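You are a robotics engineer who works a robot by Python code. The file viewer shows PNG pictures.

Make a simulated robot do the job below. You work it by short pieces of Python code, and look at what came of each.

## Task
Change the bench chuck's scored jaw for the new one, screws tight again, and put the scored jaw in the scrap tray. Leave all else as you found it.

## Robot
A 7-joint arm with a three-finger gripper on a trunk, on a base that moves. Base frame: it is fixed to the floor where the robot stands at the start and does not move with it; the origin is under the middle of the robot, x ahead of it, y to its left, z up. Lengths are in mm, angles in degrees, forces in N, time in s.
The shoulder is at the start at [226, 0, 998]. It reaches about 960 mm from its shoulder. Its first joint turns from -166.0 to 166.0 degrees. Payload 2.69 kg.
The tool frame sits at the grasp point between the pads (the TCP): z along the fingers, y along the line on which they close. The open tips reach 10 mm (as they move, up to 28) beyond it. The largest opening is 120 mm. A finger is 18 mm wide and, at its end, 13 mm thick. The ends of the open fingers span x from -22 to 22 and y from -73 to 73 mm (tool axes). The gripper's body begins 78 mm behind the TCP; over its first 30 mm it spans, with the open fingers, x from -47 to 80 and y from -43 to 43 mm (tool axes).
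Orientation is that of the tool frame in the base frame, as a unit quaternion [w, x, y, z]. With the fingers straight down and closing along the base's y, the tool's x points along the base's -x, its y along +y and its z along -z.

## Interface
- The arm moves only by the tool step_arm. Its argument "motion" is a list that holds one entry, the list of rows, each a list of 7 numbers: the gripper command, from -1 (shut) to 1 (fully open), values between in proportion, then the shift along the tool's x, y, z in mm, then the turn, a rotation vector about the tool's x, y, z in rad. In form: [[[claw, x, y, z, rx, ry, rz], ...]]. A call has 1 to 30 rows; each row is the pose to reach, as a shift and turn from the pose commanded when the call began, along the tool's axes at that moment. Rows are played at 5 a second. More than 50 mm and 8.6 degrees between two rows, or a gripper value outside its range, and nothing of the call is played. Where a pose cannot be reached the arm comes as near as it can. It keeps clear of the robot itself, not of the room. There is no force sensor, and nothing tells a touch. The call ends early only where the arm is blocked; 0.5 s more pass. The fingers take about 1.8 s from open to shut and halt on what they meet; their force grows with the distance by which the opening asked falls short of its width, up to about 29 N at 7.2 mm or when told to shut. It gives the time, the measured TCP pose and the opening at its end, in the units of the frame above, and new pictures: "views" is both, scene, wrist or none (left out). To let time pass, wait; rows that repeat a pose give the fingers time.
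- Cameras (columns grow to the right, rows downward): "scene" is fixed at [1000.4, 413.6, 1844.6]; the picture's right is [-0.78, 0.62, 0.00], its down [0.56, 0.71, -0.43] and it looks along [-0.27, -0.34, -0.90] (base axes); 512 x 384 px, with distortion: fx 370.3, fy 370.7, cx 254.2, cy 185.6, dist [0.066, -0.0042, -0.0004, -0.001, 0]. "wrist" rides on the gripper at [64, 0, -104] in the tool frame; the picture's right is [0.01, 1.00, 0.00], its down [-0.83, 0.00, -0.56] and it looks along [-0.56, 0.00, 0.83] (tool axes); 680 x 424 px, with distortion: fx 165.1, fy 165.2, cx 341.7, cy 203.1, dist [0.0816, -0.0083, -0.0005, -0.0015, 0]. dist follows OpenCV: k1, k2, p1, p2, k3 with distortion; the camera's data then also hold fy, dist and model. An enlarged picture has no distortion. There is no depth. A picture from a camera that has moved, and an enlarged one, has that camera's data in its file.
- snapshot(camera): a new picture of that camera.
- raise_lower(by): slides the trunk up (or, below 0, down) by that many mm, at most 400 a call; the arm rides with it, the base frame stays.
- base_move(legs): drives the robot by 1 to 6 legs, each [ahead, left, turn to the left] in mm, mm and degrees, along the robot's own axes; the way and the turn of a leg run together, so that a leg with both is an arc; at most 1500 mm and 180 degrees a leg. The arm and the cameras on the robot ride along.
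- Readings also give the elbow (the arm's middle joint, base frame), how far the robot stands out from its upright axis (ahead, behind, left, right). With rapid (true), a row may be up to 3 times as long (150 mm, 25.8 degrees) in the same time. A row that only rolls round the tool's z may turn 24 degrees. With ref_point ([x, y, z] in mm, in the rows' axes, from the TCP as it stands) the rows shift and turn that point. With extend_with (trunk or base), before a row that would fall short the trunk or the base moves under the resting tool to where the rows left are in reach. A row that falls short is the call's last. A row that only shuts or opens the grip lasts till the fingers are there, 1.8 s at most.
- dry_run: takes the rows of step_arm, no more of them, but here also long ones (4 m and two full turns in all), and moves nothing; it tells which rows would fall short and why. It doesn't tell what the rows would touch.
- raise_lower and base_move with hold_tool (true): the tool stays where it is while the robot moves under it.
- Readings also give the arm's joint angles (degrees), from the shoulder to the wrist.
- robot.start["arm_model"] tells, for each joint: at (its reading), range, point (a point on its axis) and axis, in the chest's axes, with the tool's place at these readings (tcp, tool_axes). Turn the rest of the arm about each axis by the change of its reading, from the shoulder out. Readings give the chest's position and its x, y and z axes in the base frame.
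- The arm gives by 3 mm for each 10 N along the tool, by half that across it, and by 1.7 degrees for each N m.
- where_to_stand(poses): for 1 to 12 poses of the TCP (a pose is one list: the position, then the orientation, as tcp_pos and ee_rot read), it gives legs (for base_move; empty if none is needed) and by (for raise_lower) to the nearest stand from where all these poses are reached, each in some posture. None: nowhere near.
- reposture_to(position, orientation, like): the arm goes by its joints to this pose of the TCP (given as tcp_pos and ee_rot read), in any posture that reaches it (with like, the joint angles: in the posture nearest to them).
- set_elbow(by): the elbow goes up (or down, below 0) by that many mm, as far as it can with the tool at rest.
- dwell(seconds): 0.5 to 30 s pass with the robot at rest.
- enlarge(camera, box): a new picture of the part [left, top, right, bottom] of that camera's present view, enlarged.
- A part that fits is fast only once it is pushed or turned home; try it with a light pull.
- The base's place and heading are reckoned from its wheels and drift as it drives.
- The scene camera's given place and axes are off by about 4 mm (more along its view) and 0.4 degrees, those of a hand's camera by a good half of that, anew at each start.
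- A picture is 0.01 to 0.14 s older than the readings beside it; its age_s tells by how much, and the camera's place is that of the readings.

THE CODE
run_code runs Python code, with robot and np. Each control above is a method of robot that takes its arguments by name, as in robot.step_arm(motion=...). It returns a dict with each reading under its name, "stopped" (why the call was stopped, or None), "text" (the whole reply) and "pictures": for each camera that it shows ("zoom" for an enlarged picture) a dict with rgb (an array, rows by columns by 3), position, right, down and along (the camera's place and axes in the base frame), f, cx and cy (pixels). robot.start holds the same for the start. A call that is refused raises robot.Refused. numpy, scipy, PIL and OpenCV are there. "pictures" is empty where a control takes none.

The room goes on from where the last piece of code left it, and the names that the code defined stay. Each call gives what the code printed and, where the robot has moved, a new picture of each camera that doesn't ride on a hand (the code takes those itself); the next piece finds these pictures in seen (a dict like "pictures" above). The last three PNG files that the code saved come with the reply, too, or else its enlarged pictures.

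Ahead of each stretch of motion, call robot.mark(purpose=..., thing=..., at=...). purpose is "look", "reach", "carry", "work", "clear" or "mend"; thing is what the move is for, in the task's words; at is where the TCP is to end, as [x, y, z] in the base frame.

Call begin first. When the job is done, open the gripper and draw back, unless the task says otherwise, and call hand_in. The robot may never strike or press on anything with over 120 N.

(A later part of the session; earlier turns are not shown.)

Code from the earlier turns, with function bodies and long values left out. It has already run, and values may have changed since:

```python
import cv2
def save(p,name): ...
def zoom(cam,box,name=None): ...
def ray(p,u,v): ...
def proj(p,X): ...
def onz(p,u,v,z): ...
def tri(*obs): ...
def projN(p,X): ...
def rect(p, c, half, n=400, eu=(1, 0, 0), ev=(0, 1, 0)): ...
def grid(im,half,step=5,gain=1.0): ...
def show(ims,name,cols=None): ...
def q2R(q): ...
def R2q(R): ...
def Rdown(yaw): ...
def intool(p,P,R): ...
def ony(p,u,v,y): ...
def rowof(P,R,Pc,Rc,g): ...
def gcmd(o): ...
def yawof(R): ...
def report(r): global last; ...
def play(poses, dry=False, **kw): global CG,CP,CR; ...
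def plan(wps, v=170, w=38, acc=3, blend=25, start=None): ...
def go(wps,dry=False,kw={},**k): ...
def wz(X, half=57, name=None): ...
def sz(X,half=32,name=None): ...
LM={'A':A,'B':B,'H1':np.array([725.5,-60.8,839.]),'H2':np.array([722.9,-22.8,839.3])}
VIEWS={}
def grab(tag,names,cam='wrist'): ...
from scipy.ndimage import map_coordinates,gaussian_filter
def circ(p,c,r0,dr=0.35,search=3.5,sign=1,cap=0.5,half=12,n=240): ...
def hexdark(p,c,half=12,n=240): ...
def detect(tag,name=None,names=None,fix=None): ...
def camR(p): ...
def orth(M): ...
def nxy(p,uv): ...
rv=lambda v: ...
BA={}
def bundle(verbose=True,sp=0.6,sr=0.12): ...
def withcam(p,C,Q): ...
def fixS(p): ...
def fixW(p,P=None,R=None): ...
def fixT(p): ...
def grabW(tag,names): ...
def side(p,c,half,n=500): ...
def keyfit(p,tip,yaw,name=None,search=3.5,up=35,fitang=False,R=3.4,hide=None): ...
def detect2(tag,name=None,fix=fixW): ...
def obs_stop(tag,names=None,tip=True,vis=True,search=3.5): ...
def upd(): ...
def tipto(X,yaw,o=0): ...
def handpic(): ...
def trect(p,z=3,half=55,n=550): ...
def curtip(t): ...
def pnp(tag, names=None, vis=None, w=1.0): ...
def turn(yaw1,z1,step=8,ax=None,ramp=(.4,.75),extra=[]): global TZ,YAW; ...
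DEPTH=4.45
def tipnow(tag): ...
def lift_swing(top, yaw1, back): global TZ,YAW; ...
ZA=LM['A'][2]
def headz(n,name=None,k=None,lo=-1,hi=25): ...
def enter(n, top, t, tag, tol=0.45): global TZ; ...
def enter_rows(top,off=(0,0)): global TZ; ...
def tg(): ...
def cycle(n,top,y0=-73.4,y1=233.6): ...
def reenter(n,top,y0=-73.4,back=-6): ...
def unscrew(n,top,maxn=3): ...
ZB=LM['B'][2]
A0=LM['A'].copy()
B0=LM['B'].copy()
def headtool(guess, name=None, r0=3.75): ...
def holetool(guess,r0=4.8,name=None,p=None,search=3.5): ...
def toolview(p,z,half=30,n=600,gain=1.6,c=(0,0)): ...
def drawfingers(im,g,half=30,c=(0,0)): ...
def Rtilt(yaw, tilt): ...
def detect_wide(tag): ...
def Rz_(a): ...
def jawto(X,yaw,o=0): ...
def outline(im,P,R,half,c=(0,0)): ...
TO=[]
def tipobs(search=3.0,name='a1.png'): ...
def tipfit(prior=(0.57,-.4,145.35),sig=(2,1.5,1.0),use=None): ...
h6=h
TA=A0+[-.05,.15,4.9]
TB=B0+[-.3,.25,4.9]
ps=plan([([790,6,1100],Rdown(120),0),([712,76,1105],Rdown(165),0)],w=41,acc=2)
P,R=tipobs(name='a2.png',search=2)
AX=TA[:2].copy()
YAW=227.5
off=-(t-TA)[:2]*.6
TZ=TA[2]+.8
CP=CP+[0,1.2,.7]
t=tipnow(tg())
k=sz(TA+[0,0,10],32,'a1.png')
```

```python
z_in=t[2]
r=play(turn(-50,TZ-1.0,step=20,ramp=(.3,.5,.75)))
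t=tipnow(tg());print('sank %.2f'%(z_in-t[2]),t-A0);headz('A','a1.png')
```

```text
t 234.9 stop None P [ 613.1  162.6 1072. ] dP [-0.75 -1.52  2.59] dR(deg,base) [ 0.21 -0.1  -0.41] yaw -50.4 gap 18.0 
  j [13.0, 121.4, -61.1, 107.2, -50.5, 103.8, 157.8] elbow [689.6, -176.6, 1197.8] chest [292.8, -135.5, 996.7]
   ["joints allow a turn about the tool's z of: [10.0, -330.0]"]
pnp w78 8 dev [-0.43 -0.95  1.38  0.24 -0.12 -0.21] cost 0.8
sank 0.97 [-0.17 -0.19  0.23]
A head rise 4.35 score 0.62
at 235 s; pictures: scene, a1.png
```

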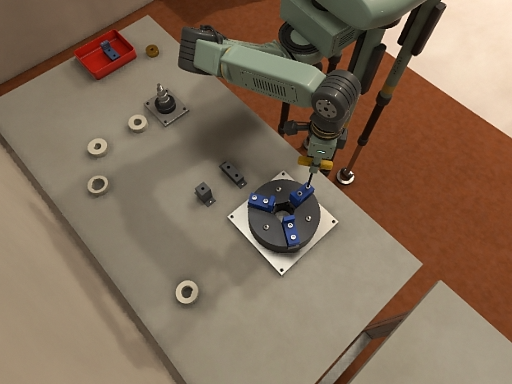

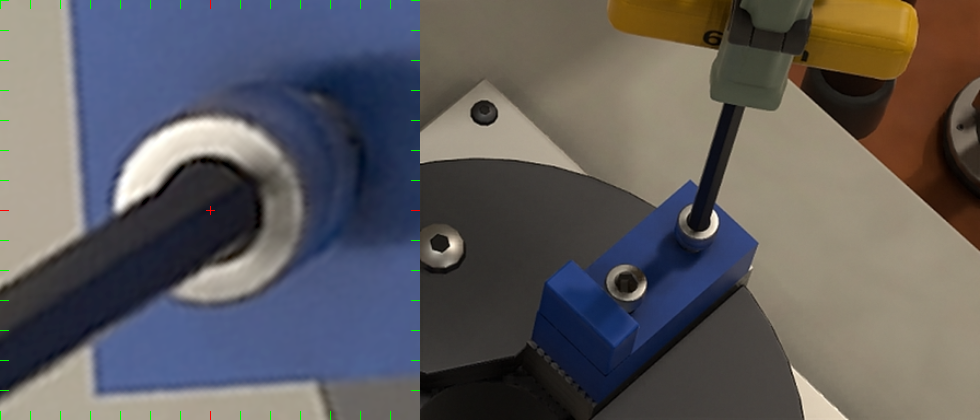

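```python
BA['T']['tip']=BA['T']['tip']+[0,0,.5];TZ-=.5
AX=A0[:2].copy();top=t[2]-.5+4.4;print(top-ZA)
def screw_in(n,top,k,y0=257,y1=-50):
    for i in range(k):
        r=play(lift_swing(top,y0,+6)+enter_rows(top))
        t=tipnow(tg());d=top-t[2];print('in',t-LM[n],'depth %.2f'%d)
        if abs(d-4.4)>.5: return top,'entry odd'
        r=play(turn(y1,top-1.04-DEPTH-.6,step=22))
        t=tipnow(tg());t1=t[2]+4.4;print('== sank %.2f left %.2f'%(top-t1,t1-LM[n][2]))
        if top-t1<.75: return t1,'not sinking'
        top=t1
    return top,'ok'
top,state=screw_in('A',top,3);print(state)
headz('A','a1.png')
```

```text
4.134613256678108
t 240.1 stop None P [ 612.8  162.4 1072. ] dP [-1.13 -1.77  1.86] dR(deg,base) [ 0.46 -0.22 -0.4 ] yaw -103.4 gap 18.0 
  j [5.7, 110.3, -54.9, 107.7, -57.5, 113.8, -141.3] elbow [724.1, -141.9, 1143.9] chest [292.2, -136.3, 998.7]
   ["joints allow a turn about the tool's z of: [320.0, -30.0]"]
pnp w79 7 dev [-0.72 -1.38  0.82  0.49 -0.17 -0.08] cost 0.9
in [-0.29 -0.12 -0.09] depth 4.22
t 243.7 stop None P [ 614.2  162.3 1070.9] dP [ 0.3  -1.67  1.8 ] dR(deg,base) [ 0.1  -0.05 -0.16] yaw -50.2 gap 18.0 
  j [13.9, 122.6, -61.9, 107.4, -49.7, 102.4, 156.6] elbow [684.4, -176.4, 1206.1] chest [292.0, -135.7, 999.3]
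   ["joints allow a turn about the tool's z of: [10.0, -330.0]"]
pnp w80 8 dev [ 0.07 -0.74  0.69  0.23 -0.02 -0.04] cost 0.9
== sank 1.00 left 3.14
t 248.9 stop None P [ 614.4  162.8 1070.8] dP [ 0.47 -1.37  1.65] dR(deg,base) [-0.07  0.09 -0.4 ] yaw -103.4 gap 18.0 
  j [6.7, 112.0, -56.3, 107.3, -56.4, 112.3, -142.6] elbow [721.1, -146.5, 1151.9] chest [292.0, -135.7, 999.8]
   ["joints allow a turn about the tool's z of: [320.0, -30.0]"]
pnp w81 7 dev [ 0.39 -0.55  0.8   0.08  0.19 -0.2 ] cost 0.5
in [-0.09 -0.34 -1.11] depth 4.25
t 252.5 stop None P [ 612.2  161.4 1069.9] dP [-1.7  -2.57  1.79] dR(deg,base) [ 0.21 -0.1  -0.16] yaw -50.2 gap 18.0 
  j [13.2, 121.1, -61.3, 107.8, -50.8, 103.3, 157.6] elbow [690.9, -177.4, 1196.8] chest [292.1, -136.7, 998.7]
   ["joints allow a turn about the tool's z of: [10.0, -330.0]"]
pnp w82 8 dev [-0.22 -1.13  0.61  0.39 -0.02  0.05] cost 1.1
== sank 1.07 left 2.07
t 257.3 stop None P [ 613.6  163.5 1073.6] dP [-0.33 -0.67  5.52] dR(deg,base) [-0.32  0.04 -0.07] yaw -103.1 gap 18.0 
  j [5.4, 110.9, -55.1, 106.6, -57.0, 114.4, -141.9] elbow [724.8, -139.4, 1142.3] chest [291.8, -137.1, 997.0]
   ["joints allow a turn about the tool's z of: [320.0, -30.0]"]
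pnp w83 7 dev [-0.05 -1.48  5.62 -0.06  0.06  0.06] cost 2.0
in [-0.2  -1.64  2.63] depth -0.57
entry odd
A head rise 2.25 score 0.65
at 257 s; pictures: scene, a1.png
```

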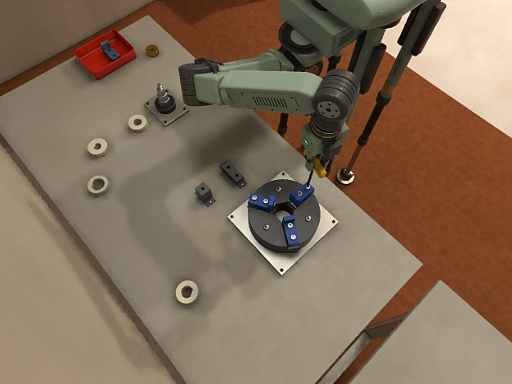

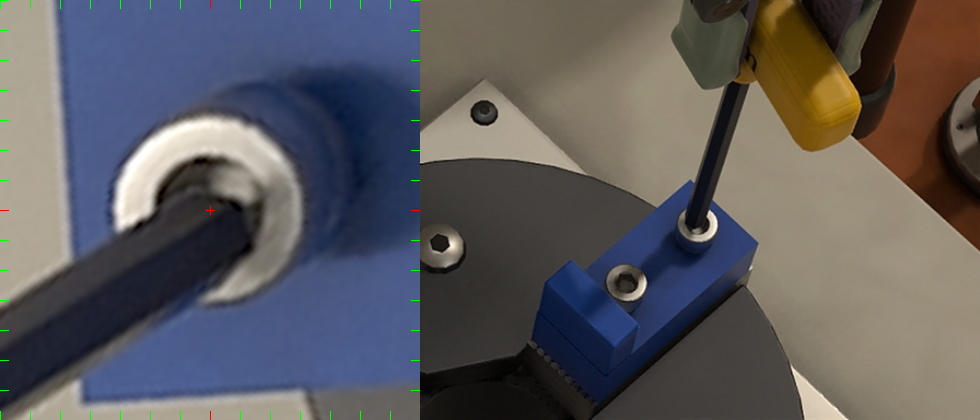

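```python
robot.mark(purpose='mend',thing='hex key back into the outer screw',at=[614,164,1068])
CP=CP-[0,.9,0]
r=play([tipto([AX[0],AX[1]-.9,top-1],YAW),tipto([AX[0],AX[1]-.5,top+1.2],YAW),tipto([AX[0],AX[1]+.2,top+1.4],YAW)]);TZ=top+1.4
t=tipnow(tg());print(t-LM['A'],t[2]-top)
k=sz(TA+[0,0,10]);h=handpic();show([grid(rect(fixS(k),[A0[0],A0[1],t[2]],10,550),10,2,1.5),grid(trect(h6),55,5,1.5),grid(trect(h),55,5,1.5)],'a1.png')
```

```text
t 258.1 stop None P [ 614.1  163.8 1076.3] dP [ 0.17 -0.57  1.77] dR(deg,base) [-0.16  0.02 -0.07] yaw -103.1 gap 18.0 
  j [5.1, 111.2, -55.0, 106.2, -56.9, 114.5, -141.9] elbow [720.9, -136.8, 1147.4] chest [292.2, -136.8, 996.7]
   ["joints allow a turn about the tool's z of: [320.0, -30.0]"]
pnp w84 7 dev [-0.18 -0.07  1.18  0.05  0.02  0.07] cost 0.4
[-0.23  0.25  4.65] 2.5835055782963536
at 258 s; pictures: scene, a1.png
```

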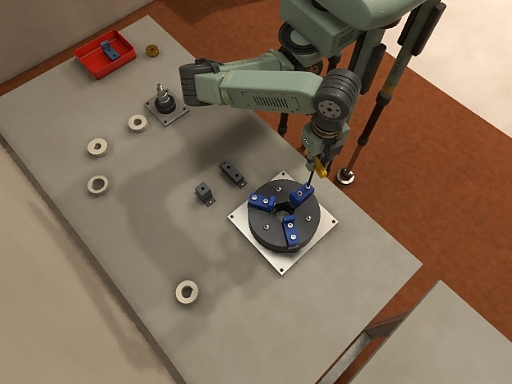

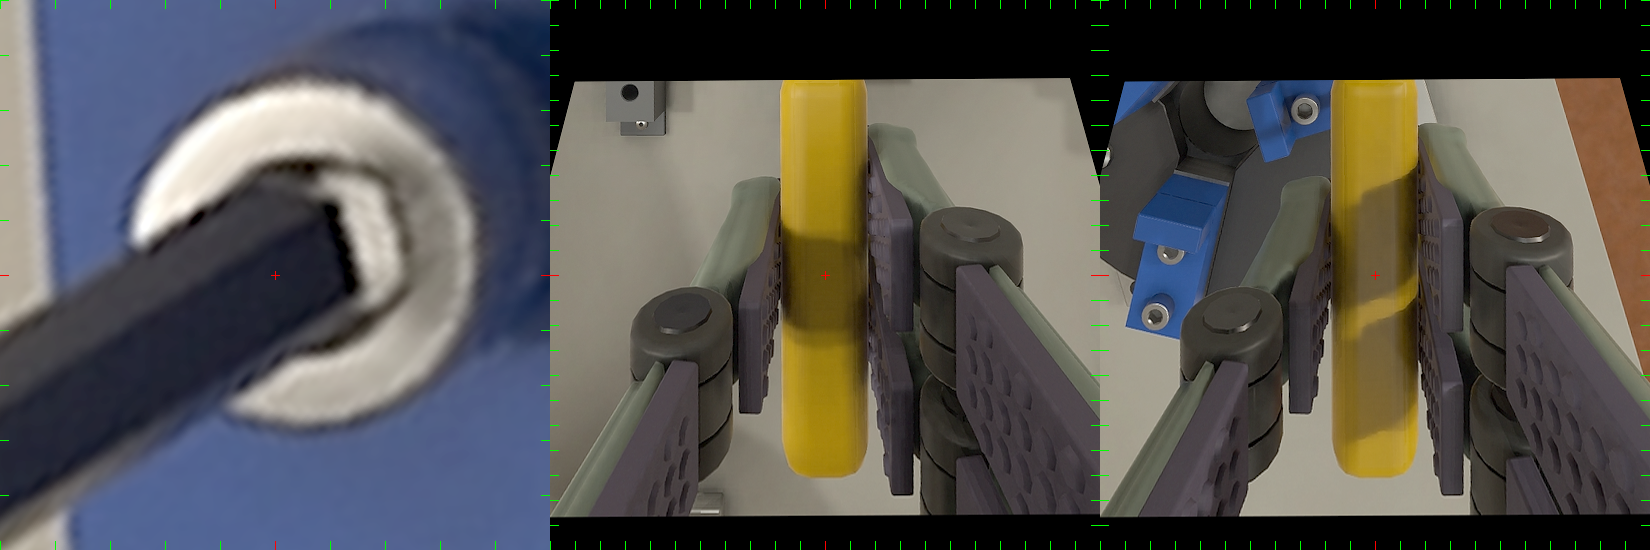

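```python
r=play(enter_rows(top,(.1,.1))[2:])
t=tipnow(tg());d=top-t[2];print('in',t-LM['A'],'depth %.2f'%d)
if abs(d-4.4)<.6:
    robot.mark(purpose='work',thing='outer screw of the new jaw, run in with the hex key',at=[614,164,1067])
    r=play(turn(-50,top-1.04-DEPTH-.6,step=22))
    t=tipnow(tg());t1=t[2]+4.4;print('== sank %.2f left %.2f'%(top-t1,t1-ZA),t-A0);top=t1
headz('A','a1.png')
```

```text
t 259.2 stop None P [ 615.1  164.2 1069.9] dP [1.17 0.03 1.82] dR(deg,base) [-0.23  0.11 -0.24] yaw -103.2 gap 18.0 
  j [5.7, 110.9, -55.9, 107.2, -57.2, 113.4, -142.0] elbow [721.9, -140.9, 1143.1] chest [292.5, -137.0, 999.2]
   ["joints allow a turn about the tool's z of: [320.0, -30.0]"]
pnp w85 7 dev [ 0.1   0.3   0.84 -0.1   0.11  0.02] cost 1.1
in [-0.18  0.04 -2.14] depth 4.21
t 262.7 stop None P [ 611.8  162.2 1069.5] dP [-2.1  -1.77  2.46] dR(deg,base) [ 0.06 -0.15 -0.05] yaw -50.1 gap 18.0 
  j [13.8, 122.6, -62.2, 107.7, -49.9, 102.2, 156.6] elbow [687.5, -180.5, 1207.5] chest [292.3, -137.0, 998.9]
   ["joints allow a turn about the tool's z of: [10.0, -330.0]"]
pnp w86 8 dev [-0.62 -0.44  0.61  0.09 -0.16  0.23] cost 0.9
== sank 1.08 left 0.99 [-0.22 -0.2  -3.41]
A head rise 1.10 score 0.63
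at 263 s; pictures: scene, a1.png
```

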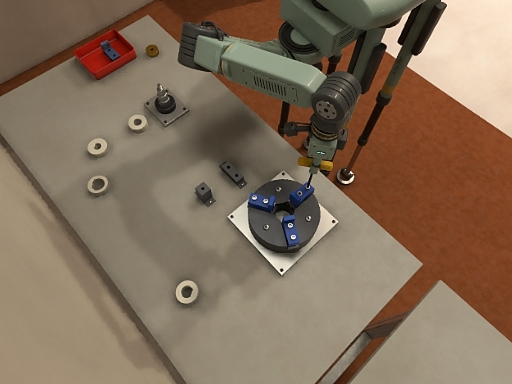

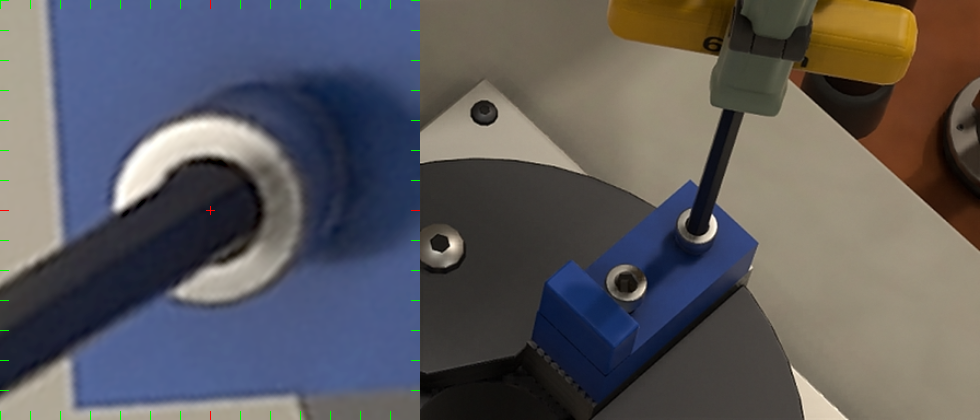

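```python
topA=top
robot.mark(purpose='work',thing='inner screw of the new jaw, run in and tightened with the hex key',at=[646,166,1066])
def transfer(top0,c1,top1,yaw1,back=6,hover=1.4):
    global AX,YAW,TZ
    zc=max(top0,top1)+4
    ps=[tipto([*AX,top0-2.5],YAW+back*.7),tipto([*AX,top0+1.5],YAW+back),tipto([*AX,zc],YAW+back)];YAW+=back;TZ=zc
    sg=np.sign(yaw1-YAW);tail=np.array([8.3,8.3,8.3,8.3,8.3,6,3]);ym=yaw1-sg*tail.sum()
    n=int(np.ceil(abs(ym-YAW)/23+1));v=np.ones(n);v[0]=.45;v[-1]=.65
    for y in YAW+(ym-YAW)*np.cumsum(v)/v.sum(): ps.append(tipto([*AX,zc],y))
    a0=AX.copy();AX=np.array(c1[:2],float)
    for i,y in enumerate(ym+sg*np.cumsum(tail)):
        f=min(1,(i+1)/6);f=f*f*(3-2*f);ps.append(tipto([*(a0+(AX-a0)*f),zc+(top1+3-zc)*((i+1)/7)**2],y))
    YAW=yaw1;TZ=top1+hover
    return ps+[tipto([*AX,top1+hover+.6],YAW),tipto([*AX,TZ],YAW)]
top=TB[2]+.15
r=play(transfer(topA,TB,top,232.5))
t=tipnow(tg());print(t-TB)
k=sz(TB+[0,0,10]);show([grid(rect(fixS(k),[TB[0],TB[1],t[2]],10,500),10,2,1.8),grid(rect(fixS(k),TB,10,500),10,2,1.8)],'a1.png')
```

```text
t 267.4 stop None P [ 645.1  165.7 1078.9] dP [-0.65 -0.83  1.35] dR(deg,base) [ 0.1  -0.21 -0.14] yaw -127.6 gap 18.0 
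  j [8.1, 113.5, -58.3, 102.7, -57.7, 112.5, -124.6] elbow [713.9, -152.4, 1157.0] chest [292.5, -136.9, 998.8]
   ["joints allow a turn about the tool's z of: [300.0, -50.0]"]
pnp w87 9 dev [-0.42  0.15 -0.    0.09 -0.14  0.07] cost 0.9
[-0.06  0.38  1.55]
at 267 s; pictures: scene, a1.png
```

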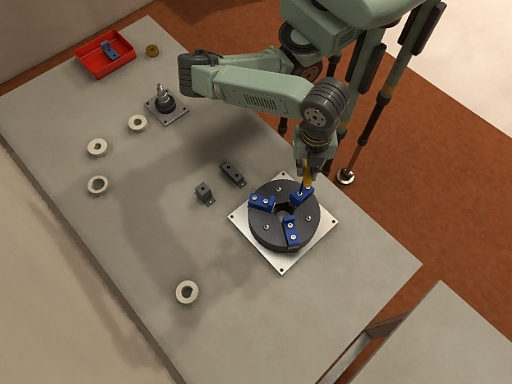

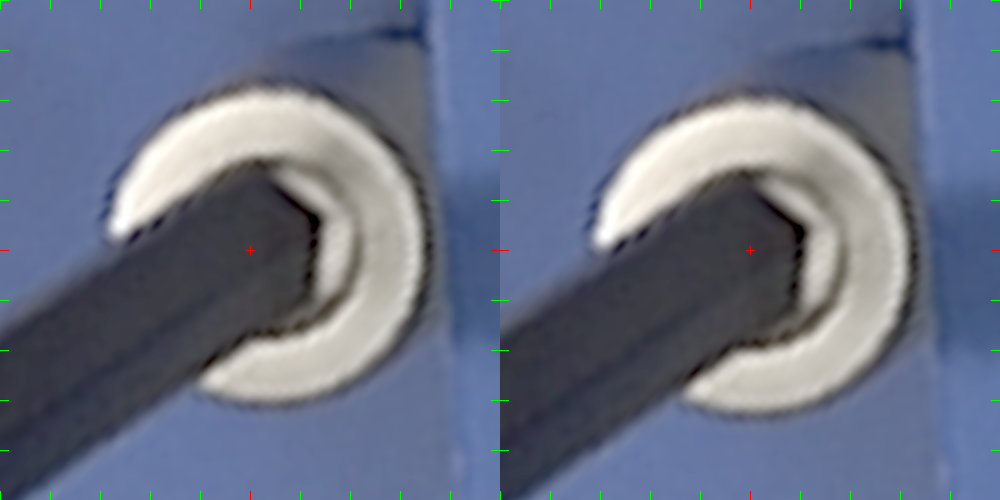

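```python
def enter_checked(n,top,t):
    e=t[:2]-AX;off=-e*.65 if np.linalg.norm(e)>.5 else np.zeros(2)
    if np.linalg.norm(e)>1.6:
        play([tipto([*(AX+off),top+1.1],YAW)]*2);t=tipnow(tg());e=t[:2]-AX;off=off-e*.65
    play(enter_rows(top,off)[1:])
    t=tipnow(tg());d=top-t[2];print('in',t-LM[n],'depth %.2f'%d);return d
def swing_hover(top,y0):
    global TZ
    play(lift_swing(top,y0,+6)+[tipto([*AX,top+1.8],YAW),tipto([*AX,top+1.3],YAW)]);TZ=top+1.3
    t=tipnow(tg());print('hover',t[:2]-AX,t[2]-top);return t
def stroke(n,top,y1=-50):
    r=play(turn(y1,top-(YAW-y1-7)/360*1.25-DEPTH-.6,step=22))
    t=tipnow(tg());t1=t[2]+4.35;print('== sank %.2f left %.2f'%(top-t1,t1-LM[n][2]),t[:2]-LM[n][:2]);return t1
d=enter_checked('B',top,t)
if abs(d-4.4)<.7:
    AX=B0[:2]-[.1,0]
    t1=stroke('B',top)
    for i in range(3):
        if top-t1<.7: print('not sinking');break
        top=t1
        t=swing_hover(top,257);d=enter_checked('B',top,t)
        if abs(d-4.35)>.5: print('entry odd');break
        t1=stroke('B',top)
    else: top=t1
headz('B','a1.png')
```

```text
t 268.8 stop None P [ 645.2  164.9 1073.9] dP [-0.55 -1.63  2.8 ] dR(deg,base) [-0.1   0.21 -0.29] yaw -127.8 gap 18.0 
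  j [8.3, 112.9, -58.6, 103.2, -58.0, 112.1, -124.5] elbow [717.7, -156.5, 1158.3] chest [292.4, -136.9, 998.8]
   ["joints allow a turn about the tool's z of: [300.0, -50.0]"]
pnp w88 9 dev [ 0.63 -0.23  1.2   0.08  0.17 -0.  ] cost 1.0
in [-0.1   0.22  1.2 ] depth 3.85
t 272.2 stop None P [ 645.6  165.3 1071. ] dP [-0.24 -0.71  0.86] dR(deg,base) [-0.15 -0.31 -0.16] yaw -50.2 gap 18.0 
  j [14.1, 122.8, -64.7, 103.4, -51.3, 103.2, 151.6] elbow [684.9, -178.0, 1205.2] chest [292.6, -136.7, 997.6]
   ["joints allow a turn about the tool's z of: [20.0, -330.0]"]
pnp w89 9 dev [-0.37  0.27  0.64 -0.11 -0.06  0.05] cost 0.7
== sank 1.02 left 4.03 [-0.3  -0.01]
t 276.2 stop None P [ 643.9  165.3 1079.3] dP [-1.98 -0.91  2.87] dR(deg,base) [ 0.07 -0.09 -0.32] yaw -103.3 gap 18.0 
  j [6.3, 111.0, -56.5, 102.6, -59.4, 115.0, -147.2] elbow [722.2, -147.3, 1144.0] chest [292.5, -136.8, 998.0]
   ["joints allow a turn about the tool's z of: [320.0, -20.0]"]
pnp w90 8 dev [-0.38  0.36  1.18  0.19 -0.1  -0.08] cost 0.6
hover [-0.13  0.85] 2.4760752306500535
t 277.5 stop None P [ 645.2  164.6 1071.3] dP [-0.68 -1.61  1.22] dR(deg,base) [ 0.16 -0.02 -0.4 ] yaw -103.4 gap 18.0 
  j [6.6, 110.4, -56.9, 103.6, -59.8, 114.6, -146.9] elbow [723.9, -145.2, 1140.3] chest [292.5, -136.8, 998.0]
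   ["joints allow a turn about the tool's z of: [320.0, -20.0]"]
pnp w91 7 dev [-0.25 -0.13  0.77  0.13 -0.06 -0.21] cost 0.3
in [-0.2   0.21 -0.25] depth 4.28
t 281.3 stop None P [ 646.1  164.  1070.8] dP [ 0.26 -2.01  1.76] dR(deg,base) [ 0.05  0.1  -0.16] yaw -50.2 gap 18.0 
  j [13.9, 121.4, -64.0, 103.7, -52.1, 103.8, 152.1] elbow [691.0, -178.3, 1197.1] chest [292.1, -136.3, 998.2]
   ["joints allow a turn about the tool's z of: [20.0, -330.0]"]
pnp w92 9 dev [ 0.22 -0.44  0.75  0.16  0.2   0.05] cost 0.8
== sank 0.99 left 3.04 [-0.38 -0.04]
t 285.3 stop None P [ 645.8  165.4 1076.9] dP [-0.08 -0.81  1.46] dR(deg,base) [ 0.09  0.07 -0.24] yaw -103.2 gap 18.0 
  j [6.4, 110.6, -56.4, 102.8, -59.6, 115.1, -147.3] elbow [720.8, -144.8, 1141.6] chest [292.3, -135.7, 998.1]
   ["joints allow a turn about the tool's z of: [320.0, -20.0]"]
pnp w93 7 dev [ 0.4  -0.2   0.45  0.22 -0.02  0.04] cost 0.3
hover [0.44 0.36] 1.7466070241580383
t 286.6 stop None P [ 645.5  166.  1071.1] dP [-0.38 -0.21  2.01] dR(deg,base) [ 0.   0.  -0.4] yaw -103.4 gap 18.0 
  j [6.4, 110.1, -56.9, 103.5, -59.9, 114.7, -146.9] elbow [726.4, -145.2, 1139.4] chest [292.2, -135.7, 998.2]
   ["joints allow a turn about the tool's z of: [320.0, -20.0]"]
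pnp w94 7 dev [-0.02  0.18  0.71  0.05  0.05 -0.12] cost 0.2
in [-0.25  0.3  -1.3 ] depth 4.34
t 290.2 stop None P [ 644.9  165.7 1070.4] dP [-0.94 -0.31  2.36] dR(deg,base) [ 0.06 -0.15 -0.31] yaw -50.3 gap 18.0 
  j [13.3, 120.7, -63.7, 104.0, -52.8, 104.3, 152.9] elbow [692.8, -175.4, 1194.7] chest [292.4, -137.7, 998.9]
   ["joints allow a turn about the tool's z of: [20.0, -330.0]"]
pnp w95 9 dev [-0.44 -0.32  0.63  0.13 -0.1  -0.07] cost 0.6
== sank 1.11 left 1.93 [-0.3  0. ]
t 294.4 stop None P [ 645.7  166.1 1076.9] dP [-0.18 -0.11  2.57] dR(deg,base) [ 0.07 -0.09 -0.4 ] yaw -103.4 gap 18.0 
  j [7.6, 112.5, -57.9, 102.8, -58.4, 113.1, -148.4] elbow [718.7, -147.9, 1151.9] chest [293.2, -137.0, 998.7]
   ["joints allow a turn about the tool's z of: [320.0, -20.0]"]
pnp w96 8 dev [ 0.18  0.42  0.97  0.17  0.   -0.16] cost 0.5
hover [0.17 0.84] 2.2655784982237037
t 295.7 stop None P [ 645.5  164.5 1071.1] dP [-0.38 -1.71  3.12] dR(deg,base) [ 0.16 -0.02 -0.4 ] yaw -103.4 gap 18.0 
  j [8.0, 111.9, -58.1, 103.9, -58.7, 112.6, -148.0] elbow [719.2, -154.2, 1148.4] chest [293.2, -137.0, 998.7]
   ["joints allow a turn about the tool's z of: [320.0, -20.0]"]
pnp w97 7 dev [-0.18 -0.56  1.44  0.25 -0.02 -0.24] cost 0.5
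in [-0.23  0.08 -1.68] depth 3.61
entry odd
B head rise 2.55 score 0.59
at 296 s; pictures: scene, a1.png
```

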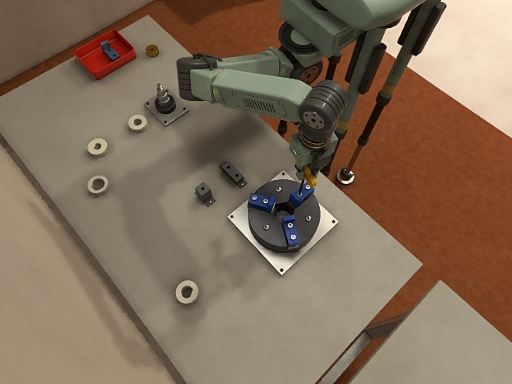

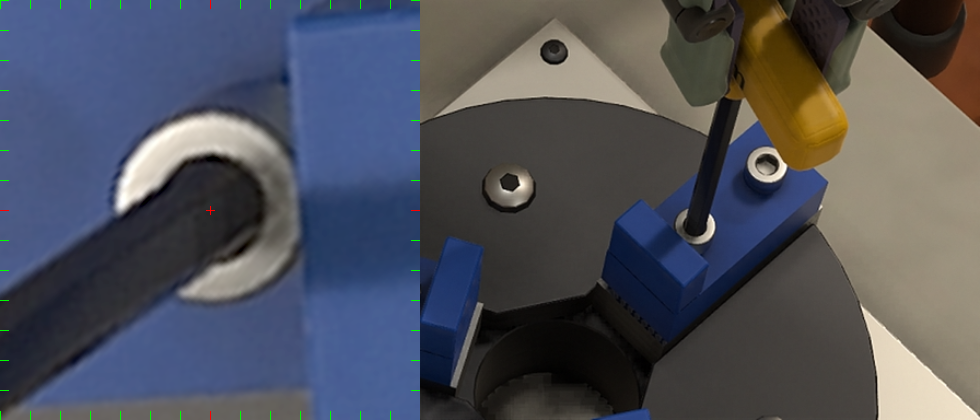

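```python
print(top-ZB)
top=stroke('B',top)
t=swing_hover(top,257);d=enter_checked('B',top,t)
headz('B','a1.png')
```

```text
1.9304031129096302
t 299.3 stop None P [ 645.1  164.4 1069.3] dP [-0.74 -1.61  2.36] dR(deg,base) [-0.06  0.15 -0.16] yaw -50.2 gap 18.0 
  j [12.8, 119.9, -63.5, 103.9, -53.2, 105.0, 153.2] elbow [693.9, -176.6, 1192.9] chest [291.9, -137.5, 998.8]
   ["joints allow a turn about the tool's z of: [20.0, -330.0]"]
pnp w98 9 dev [ 0.23  0.06  0.75 -0.04  0.18  0.19] cost 0.7
== sank 1.00 left 0.93 [-0.32 -0.04]
t 303.7 stop None P [ 645.2  165.4 1074.3] dP [-0.68 -0.81  0.97] dR(deg,base) [ 0.23 -0.11 -0.07] yaw -103.1 gap 18.0 
  j [7.2, 111.6, -57.5, 103.1, -59.0, 113.8, -148.0] elbow [722.8, -148.3, 1148.8] chest [291.8, -136.0, 997.0]
   ["joints allow a turn about the tool's z of: [320.0, -20.0]"]
pnp w99 8 dev [ 0.35  0.46 -0.52  0.14 -0.05 -0.03] cost 0.6
hover [0.47 0.82] 0.7840387834977491
t 304.9 stop None P [ 645.7  165.1 1068.6] dP [-0.18 -1.11  1.62] dR(deg,base) [ 0.16 -0.02 -0.24] yaw -103.2 gap 18.0 
  j [7.4, 111.1, -57.7, 103.9, -59.3, 113.4, -147.7] elbow [722.5, -150.9, 1143.1] chest [291.8, -136.1, 997.0]
   ["joints allow a turn about the tool's z of: [320.0, -20.0]"]
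pnp w100 7 dev [-0.02 -0.07  0.59  0.1   0.02 -0.08] cost 0.2
in [-0.18  0.18 -3.52] depth 4.46
B head rise 1.50 score 0.54
at 305 s; pictures: scene, a1.png
```

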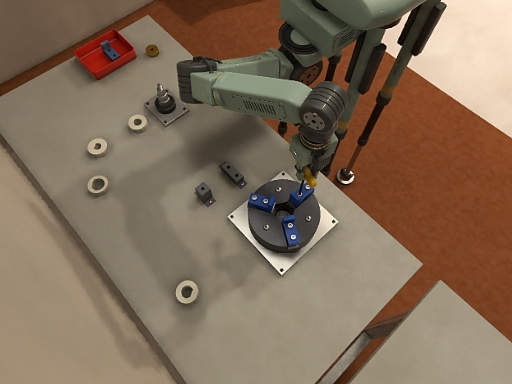

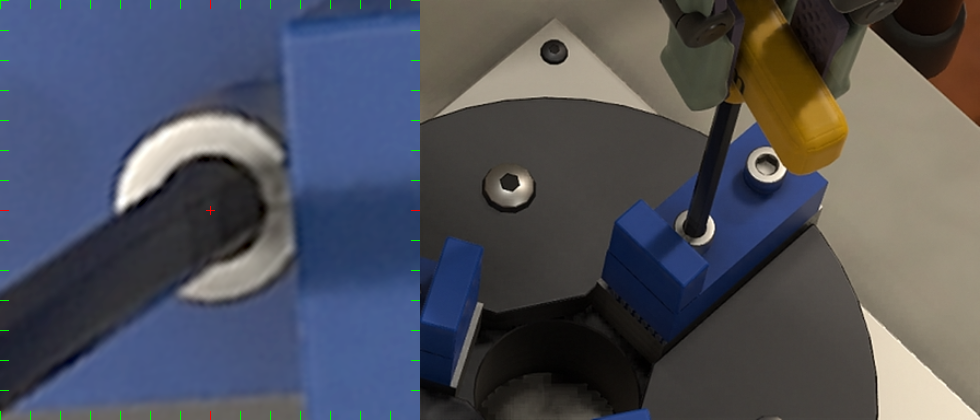

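```python
def handle_angle(p=None):
    p=p or handpic();im=trect(p).astype(float)
    m=(im[...,0]>1.25*im[...,2]+25)&(im[...,1]>0.55*im[...,0])&(im[...,1]>1.6*im[...,2]+5)
    N,lab,stt,cen=cv2.connectedComponentsWithStats(m.astype(np.uint8));m=lab==lab[275,275]
    rows=[v for v in list(range(105,125,2))+list(range(410,435,2)) if m[v].sum()>60]
    c=[(np.where(m[v])[0].min()+np.where(m[v])[0].max())/2 for v in rows]
    a,b=np.polyfit(np.array(rows)-275,c,1);return np.degrees(np.arctan(a)),(b-274.5)/5
def tstate(n):
    P,R=pnp(tg());t=P+R@BA['T']['tip'];lag=(yawof(R)-YAW+180)%360-180;ha=handle_angle()
    print('>> yaw %.0f lag %.2f gap %.1f handle twist %.2f shift %.2f left %.2f'%(YAW,lag,last['finger_gap'],ha[0],ha[1],t[2]+4.4-LM[n][2]),t[:2]-LM[n][:2]);return lag,ha[0]
print(handle_angle(h6),handle_angle())
def zfor(yaw,top0,y0=250): return top0-(y0-yaw)/360*1.25-DEPTH-1.0
top0=top-.05
r=play(turn(45,zfor(45,top0),step=22));tstate('B')
for y in(30,18,6,-6,-18,-30,-42):
    r=play(turn(y,zfor(y,top0),step=7,ramp=()));lag,tw=tstate('B')
    if lag>.55 or abs(tw)>1.0: break
h=handpic();show([grid(trect(h),55,5,1.5)],'a1.png')
```

```text
(np.float64(0.20723089436862335), np.float64(-0.1746841742109268)) (np.float64(0.19461190011576432), np.float64(0.008500990640345662))
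t 307.7 stop None P [ 646.6  164.6 1067.8] dP [ 0.44 -1.26  1.98] dR(deg,base) [-0.08 -0.41 -0.08] yaw 44.9 gap 18.0 
  j [12.1, 118.6, -62.6, 104.2, -54.5, 106.1, 59.2] elbow [700.5, -171.0, 1184.2] chest [292.0, -136.6, 998.5]
   ["joints allow a turn about the tool's z of: [110.0, -230.0]"]
pnp w101 10 dev [-0.6   0.13  0.89 -0.11 -0.25  0.16] cost 0.8
>> yaw 45 lag 0.16 gap 18.0 handle twist 0.21 shift -0.09 left 0.01 [-0.07 -0.14]
t 308.9 stop None P [ 645.6  164.7 1068.3] dP [-0.5  -1.14  2.53] dR(deg,base) [ 0.14 -0.08 -0.34] yaw 29.7 gap 18.0 
  j [12.3, 118.8, -62.6, 104.0, -54.1, 106.0, 74.2] elbow [700.3, -172.3, 1184.5] chest [291.8, -135.8, 997.3]
   ["joints allow a turn about the tool's z of: [100.0, -250.0]"]
pnp w102 11 dev [ 0.07 -0.24  0.95  0.06  0.04 -0.08] cost 1.3
>> yaw 30 lag -0.08 gap 18.0 handle twist 0.63 shift 0.26 left 0.02 [-0.13 -0.08]
t 309.6 stop None P [ 645.3  164.6 1068.2] dP [-0.75 -1.24  2.47] dR(deg,base) [ 0.04 -0.23 -0.05] yaw 17.9 gap 18.0 
  j [12.7, 119.3, -63.0, 104.2, -53.8, 105.3, 85.6] elbow [699.1, -174.5, 1187.1] chest [291.8, -137.0, 999.4]
   ["joints allow a turn about the tool's z of: [90.0, -260.0]"]
pnp w103 12 dev [-0.13 -0.26  0.92  0.08 -0.04  0.22] cost 1.2
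>> yaw 18 lag 0.22 gap 18.0 handle twist -0.70 shift -0.60 left -0.05 [-0.14 -0.06]
t 310.4 stop None P [ 645.6  164.9 1068.2] dP [-0.4  -0.95  2.51] dR(deg,base) [-0.11 -0.01 -0.16] yaw 5.8 gap 18.0 
  j [12.2, 118.4, -62.8, 104.2, -54.4, 106.0, 98.2] elbow [704.5, -172.1, 1183.4] chest [292.5, -136.8, 998.3]
   ["joints allow a turn about the tool's z of: [70.0, -270.0]"]
pnp w104 11 dev [ 0.15 -0.06  0.92  0.01  0.08  0.03] cost 1.1
>> yaw 6 lag 0.03 gap 18.0 handle twist 0.38 shift 0.01 left -0.10 [-0.15 -0.04]
t 311.3 stop None P [ 645.9  164.8 1068.2] dP [-0.06 -1.07  2.56] dR(deg,base) [0.01 0.11 0.04] yaw -6.0 gap 18.0 
  j [12.7, 119.3, -63.2, 103.9, -53.6, 105.3, 109.3] elbow [695.1, -175.0, 1187.4] chest [291.3, -137.3, 997.9]
   ["joints allow a turn about the tool's z of: [60.0, -280.0]"]
pnp w105 12 dev [ 0.64 -0.11  0.91  0.03  0.28  0.28] cost 1.6
>> yaw -6 lag 0.28 gap 18.0 handle twist -3.04 shift -1.85 left -0.15 [-0.18 -0.03]
at 311 s; pictures: scene, a1.png
```

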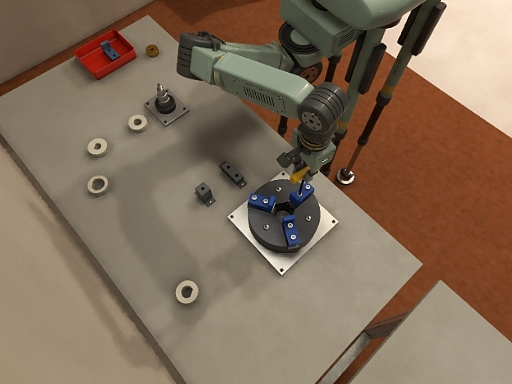

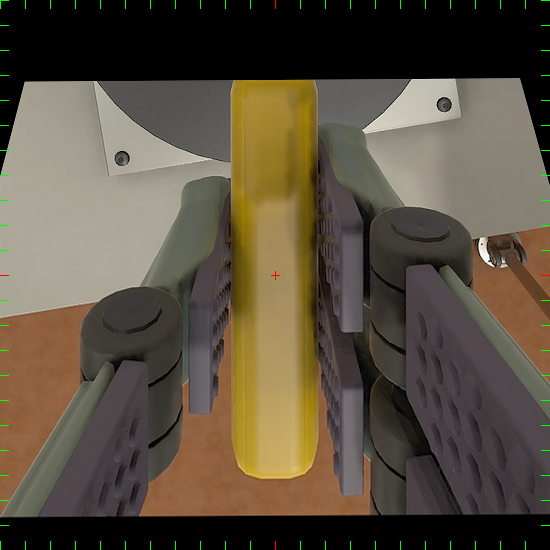

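```python
def handle_angle(p=None):
    p=p or handpic();lab=cv2.cvtColor(trect(p),cv2.COLOR_RGB2LAB).astype(float)
    s=gaussian_filter(lab[...,2]-1.5*lab[...,1].clip(128,255),1.2);g=np.gradient(s,axis=1)
    rows=list(range(96,118,3))+list(range(415,440,3));c=[]
    for v in rows:
        l=200+np.argmax(g[v,200:268]);rr=282+np.argmin(g[v,282:350]);c.append((l+rr)/2)
    c=np.array(c);n=len(range(96,118,3));a=(np.median(c[n:])-np.median(c[:n]))/(427-106.5)
    return round(float(np.degrees(np.arctan(a))),2),float(((np.median(c[n:])+np.median(c[:n]))/2-274.5)/5)
print(handle_angle(h6),handle_angle(h))
for y in(-17,-28,-39,-50):
    r=play(turn(y,zfor(y,top0),step=7,ramp=()));lag,tw=tstate('B')
    if lag>.6 or abs(tw)>1.2 or last['finger_gap']>18.6: break
h=handpic();show([grid(trect(h),55,5,1.5)],'a1.png')
```

```text
(1.16, 0.45) (0.18, -0.1)
t 312.0 stop None P [ 645.   164.2 1067.9] dP [-0.92 -1.7   2.29] dR(deg,base) [-0.23  0.03 -0.14] yaw -17.1 gap 18.0 
  j [12.0, 118.5, -62.8, 104.0, -54.4, 106.1, 121.2] elbow [699.8, -172.0, 1186.8] chest [291.4, -137.6, 999.4]
   ["joints allow a turn about the tool's z of: [50.0, -300.0]"]
pnp w106 11 dev [ 0.13  0.22  0.95 -0.08  0.07  0.18] cost 1.1
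>> yaw -17 lag 0.18 gap 18.0 handle twist 0.18 shift -0.10 left -0.14 [-0.15  0.02]
t 312.7 stop None P [ 645.7  165.6 1070.1] dP [-0.19 -0.33  4.53] dR(deg,base) [-0.19  0.17 -0.02] yaw -28.0 gap 18.0 
  j [12.2, 118.9, -63.1, 103.8, -54.0, 105.8, 131.7] elbow [697.9, -172.6, 1188.6] chest [291.4, -137.6, 999.4]
   ["joints allow a turn about the tool's z of: [40.0, -310.0]"]
pnp w107 9 dev [ 0.56  0.49  1.02 -0.17  0.24  0.27] cost 0.9
>> yaw -28 lag 0.27 gap 18.0 handle twist 0.18 shift -0.10 left -0.11 [-0.15  0.06]
t 313.3 stop None P [ 645.6  165.1 1070.1] dP [-0.26 -0.86  4.57] dR(deg,base) [0.08 0.22 0.57] yaw -38.4 gap 18.0 
  j [13.8, 121.1, -64.3, 104.1, -52.4, 103.5, 140.5] elbow [691.9, -177.7, 1198.2] chest [291.3, -137.6, 999.4]
   ["joints allow a turn about the tool's z of: [30.0, -320.0]"]
pnp w108 8 dev [ 0.54 -0.14  1.11  0.16  0.19  0.79] cost 1.6
>> yaw -39 lag 0.79 gap 18.0 handle twist 0.45 shift -0.15 left -0.06 [-0.05  0.27]
at 313 s; pictures: scene, a1.png
```

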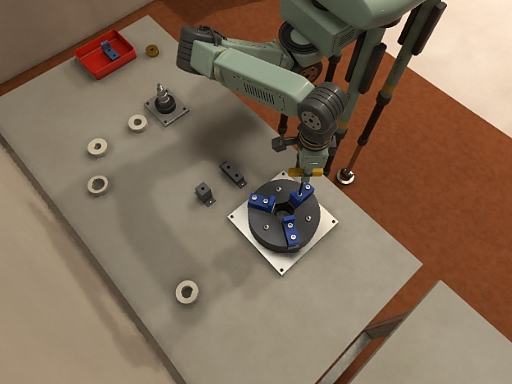

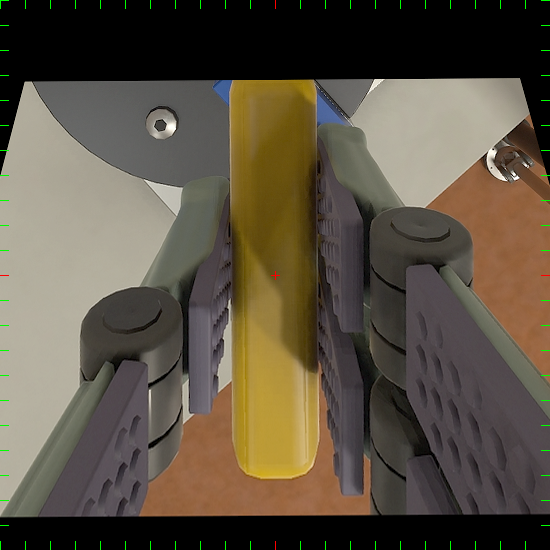

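```python
zt_=TZ
prev=(.79,.45)
for y in(-43,-47,-51,-55,-59):
    r=play(turn(y,zt_,step=7,ramp=()));lag,tw=tstate('B')
    absorbed=(lag-prev[0])+(tw-prev[1]);prev=(lag,tw);print('absorbed %.2f of 4'%absorbed)
    if absorbed>2.2 or last['finger_gap']>19.5: break
h=handpic();show([grid(trect(h),55,5,1.5)],'a1.png')
k=sz(B0+[0,0,10],32,'a2.png')
```

```text
t 314.0 stop None P [ 645.7  165.3 1070.1] dP [-0.15 -0.68  4.57] dR(deg,base) [-0.17  0.19  0.69] yaw -42.3 gap 18.0 
  j [12.2, 118.7, -62.9, 103.9, -54.1, 106.0, 146.1] elbow [699.9, -172.4, 1185.7] chest [292.4, -136.1, 997.3]
   ["joints allow a turn about the tool's z of: [20.0, -320.0]"]
pnp w109 9 dev [ 0.56  0.08  1.11 -0.02  0.14  0.87] cost 1.8
>> yaw -43 lag 0.87 gap 18.0 handle twist 0.54 shift -0.10 left -0.05 [0.11 0.03]
absorbed 0.17 of 4
t 314.7 stop None P [ 645.1  164.8 1068. ] dP [-0.75 -1.19  2.47] dR(deg,base) [ 0.11 -0.05  0.48] yaw -46.5 gap 18.4 
  j [13.0, 119.5, -63.2, 104.2, -53.6, 104.9, 149.7] elbow [695.3, -174.6, 1191.7] chest [292.4, -135.9, 997.3]
   ["joints allow a turn about the tool's z of: [20.0, -330.0]"]
pnp w110 9 dev [ 0.47 -0.26  1.13  0.24  0.05  0.94] cost 2.0
>> yaw -47 lag 0.94 gap 18.4 handle twist 0.80 shift -0.15 left -0.03 [0.24 0.35]
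absorbed 0.33 of 4
t 315.3 stop None P [ 645.1  164.7 1068. ] dP [-0.74 -1.31  2.47] dR(deg,base) [ 0.21 -0.1   0.43] yaw -50.6 gap 18.4 
  j [13.5, 120.5, -63.7, 104.2, -53.0, 104.0, 153.1] elbow [694.0, -176.4, 1191.7] chest [292.4, -136.0, 997.3]
   ["joints allow a turn about the tool's z of: [20.0, -330.0]"]
pnp w111 9 dev [ 0.41 -0.31  1.16  0.35 -0.01  0.78] cost 1.9
>> yaw -51 lag 0.78 gap 18.4 handle twist 0.89 shift -0.20 left -0.00 [0.32 0.57]
absorbed -0.07 of 4
t 316.1 stop None P [ 644.8  164.8 1068. ] dP [-1.04 -1.23  2.47] dR(deg,base) [ 0.2  -0.11  0.59] yaw -54.4 gap 18.4 
  j [14.0, 121.4, -64.2, 104.3, -52.4, 103.2, 156.5] elbow [688.6, -177.3, 1195.4] chest [292.5, -136.1, 997.2]
   ["joints allow a turn about the tool's z of: [10.0, -330.0]"]
pnp w112 9 dev [ 0.17 -0.26  1.15  0.32 -0.11  0.8 ] cost 2.0
>> yaw -55 lag 0.80 gap 18.4 handle twist 0.98 shift -0.25 left -0.02 [0.34 0.55]
absorbed 0.12 of 4
t 316.9 stop None P [ 644.8  164.8 1068. ] dP [-1.04 -1.24  2.47] dR(deg,base) [ 0.04 -0.16  0.59] yaw -58.4 gap 18.4 
  j [14.1, 121.6, -64.2, 104.2, -52.3, 103.2, 160.5] elbow [692.6, -180.3, 1200.6] chest [292.5, -135.9, 997.0]
   ["joints allow a turn about the tool's z of: [10.0, -340.0]"]
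pnp w113 9 dev [ 0.14 -0.3   1.18  0.3  -0.11  0.73] cost 1.7
>> yaw -59 lag 0.73 gap 18.4 handle twist 1.30 shift -0.23 left 0.01 [0.33 0.48]
absorbed 0.25 of 4
at 317 s; pictures: scene, a1.png, a2.png
```

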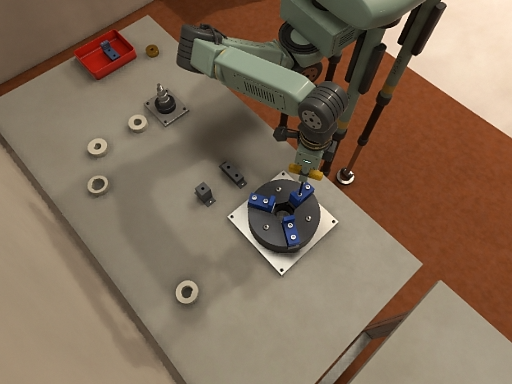

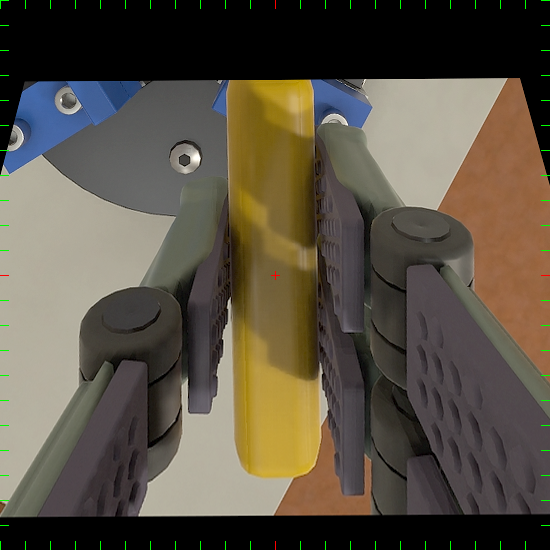

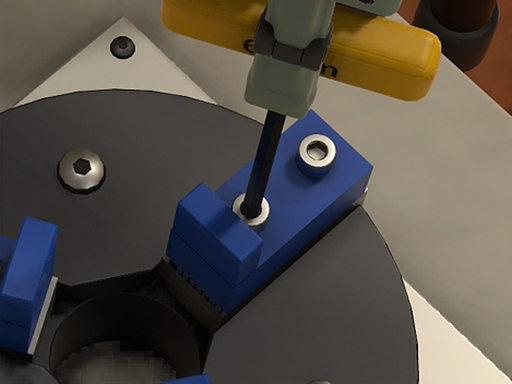

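```python
r=play(turn(-51,zt_,step=7,ramp=()));lag,tw=tstate('B')
k=sz(B0+[0,0,3],16);h=handpic();show([grid(trect(h),55,5,1.5),grid(rect(fixS(k),B0,10,550),10,2,1.6)],'a1.png')
```

```text
t 317.6 stop None P [ 645.   164.9 1068.8] dP [-0.84 -1.11  3.27] dR(deg,base) [ 0.05 -0.15 -0.7 ] yaw -51.7 gap 18.1 
  j [13.3, 120.5, -63.6, 104.3, -53.0, 104.3, 154.4] elbow [692.7, -176.7, 1192.0] chest [292.5, -135.8, 997.0]
   ["joints allow a turn about the tool's z of: [20.0, -330.0]"]
pnp w114 9 dev [-0.45 -0.15  1.24  0.16 -0.18 -0.38] cost 1.0
>> yaw -51 lag -0.38 gap 18.1 handle twist 0.45 shift -0.15 left 0.08 [-0.09  0.25]
at 318 s; pictures: scene, a1.png
```

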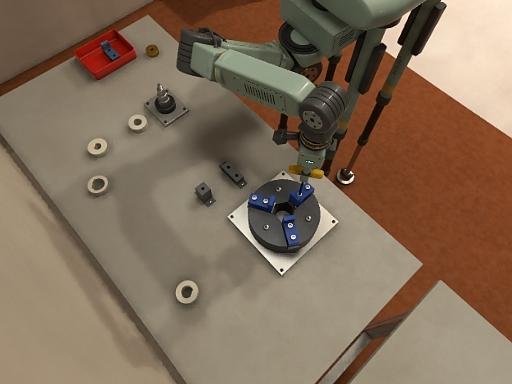

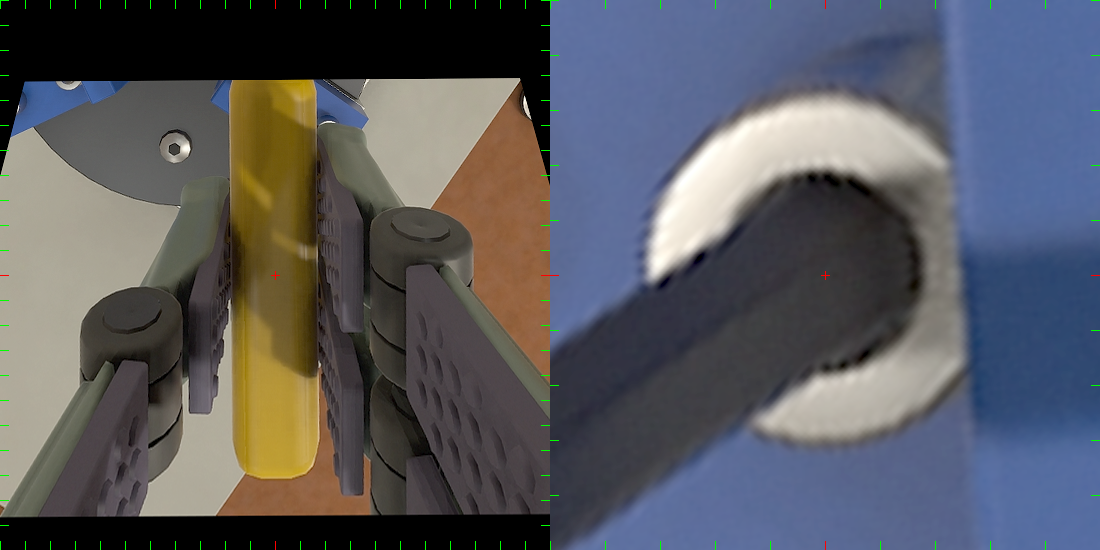

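```python
r=play([tipto([*AX,zt_+1.5],YAW),tipto([*AX,zt_+3],YAW),tipto([*AX,zt_+4],YAW)]);TZ=zt_+4
lag,tw=tstate('B');print('commanded left',TZ+4.4-ZB)
k=sz(B0+[0,0,3],16);h=handpic();show([grid(trect(h),55,5,1.5),grid(rect(fixS(k),B0,10,550),10,2,1.6)],'a1.png')
```

```text
t 318.5 stop None P [ 644.1  164.8 1072.7] dP [-1.74 -1.21  3.17] dR(deg,base) [-0.16  0.2  -0.08] yaw -51.1 gap 18.1 
  j [13.1, 120.5, -63.5, 103.4, -52.7, 104.9, 153.7] elbow [692.0, -176.6, 1195.8] chest [292.4, -135.8, 997.1]
   ["joints allow a turn about the tool's z of: [20.0, -330.0]"]
pnp w115 9 dev [ 0.71 -0.45  1.24 -0.    0.21  0.06] cost 0.6
>> yaw -51 lag 0.06 gap 18.1 handle twist 0.45 shift -0.15 left 4.07 [ 0.08 -0.46]
commanded left 2.831216137939805
at 319 s; pictures: scene, a1.png
```

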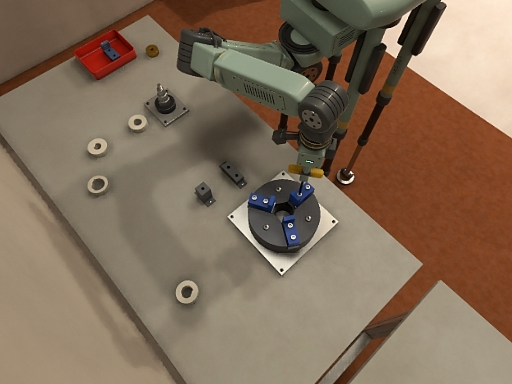

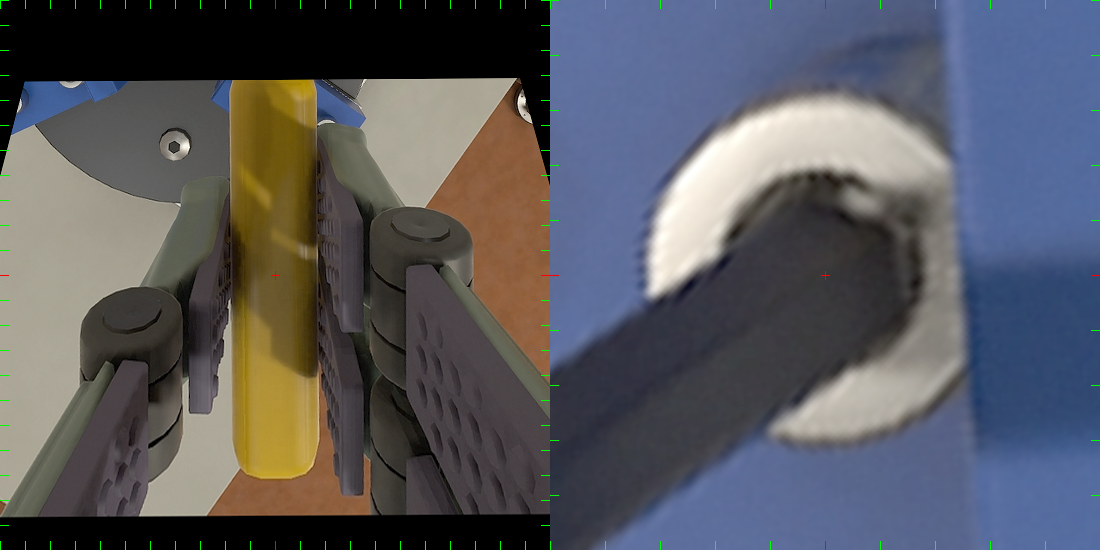

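```python
robot.mark(purpose='work',thing='outer screw of the new jaw, tightened with the hex key',at=[614,164,1066])
ps=transfer(ZB,A0-[.1,0,0],topA,257,back=0,hover=1.0)[1:]
r=play(ps)
P,R=pnp(tg());t=P+R@BA['T']['tip'];print(t-A0,t[2]-topA)
pf=fixW(wz(B0),P,R);ks=fixS(sz(B0+[0,0,3],24))
show([grid(rect(q,c,8,400),8,2,1.5) for c in(B0,B0-[0,0,4.4]) for q in(pf,ks)]+[grid(rect(fixW(wz(LM['R_i']),P,R),LM['R_i'],8,400),8,2,1.5),grid(rect(fixS(VIEWS['s']['B']),B0,8,400),8,2,1.5)],'a1.png',2)
```

```text
t 323.6 stop None P [ 613.2  163.9 1075. ] dP [-0.63 -0.27  1.95] dR(deg,base) [-0.16  0.02 -0.07] yaw -103.1 gap 18.1 
  j [6.6, 112.7, -56.4, 106.6, -56.0, 112.3, -143.2] elbow [717.6, -145.0, 1154.2] chest [292.3, -135.9, 997.8]
   ["joints allow a turn about the tool's z of: [320.0, -30.0]"]
pnp w116 7 dev [0.39 0.17 0.75 0.   0.13 0.07] cost 1.8
[-0.05  0.17  2.74] 1.7483031201489894
at 324 s; pictures: scene, a1.png
```

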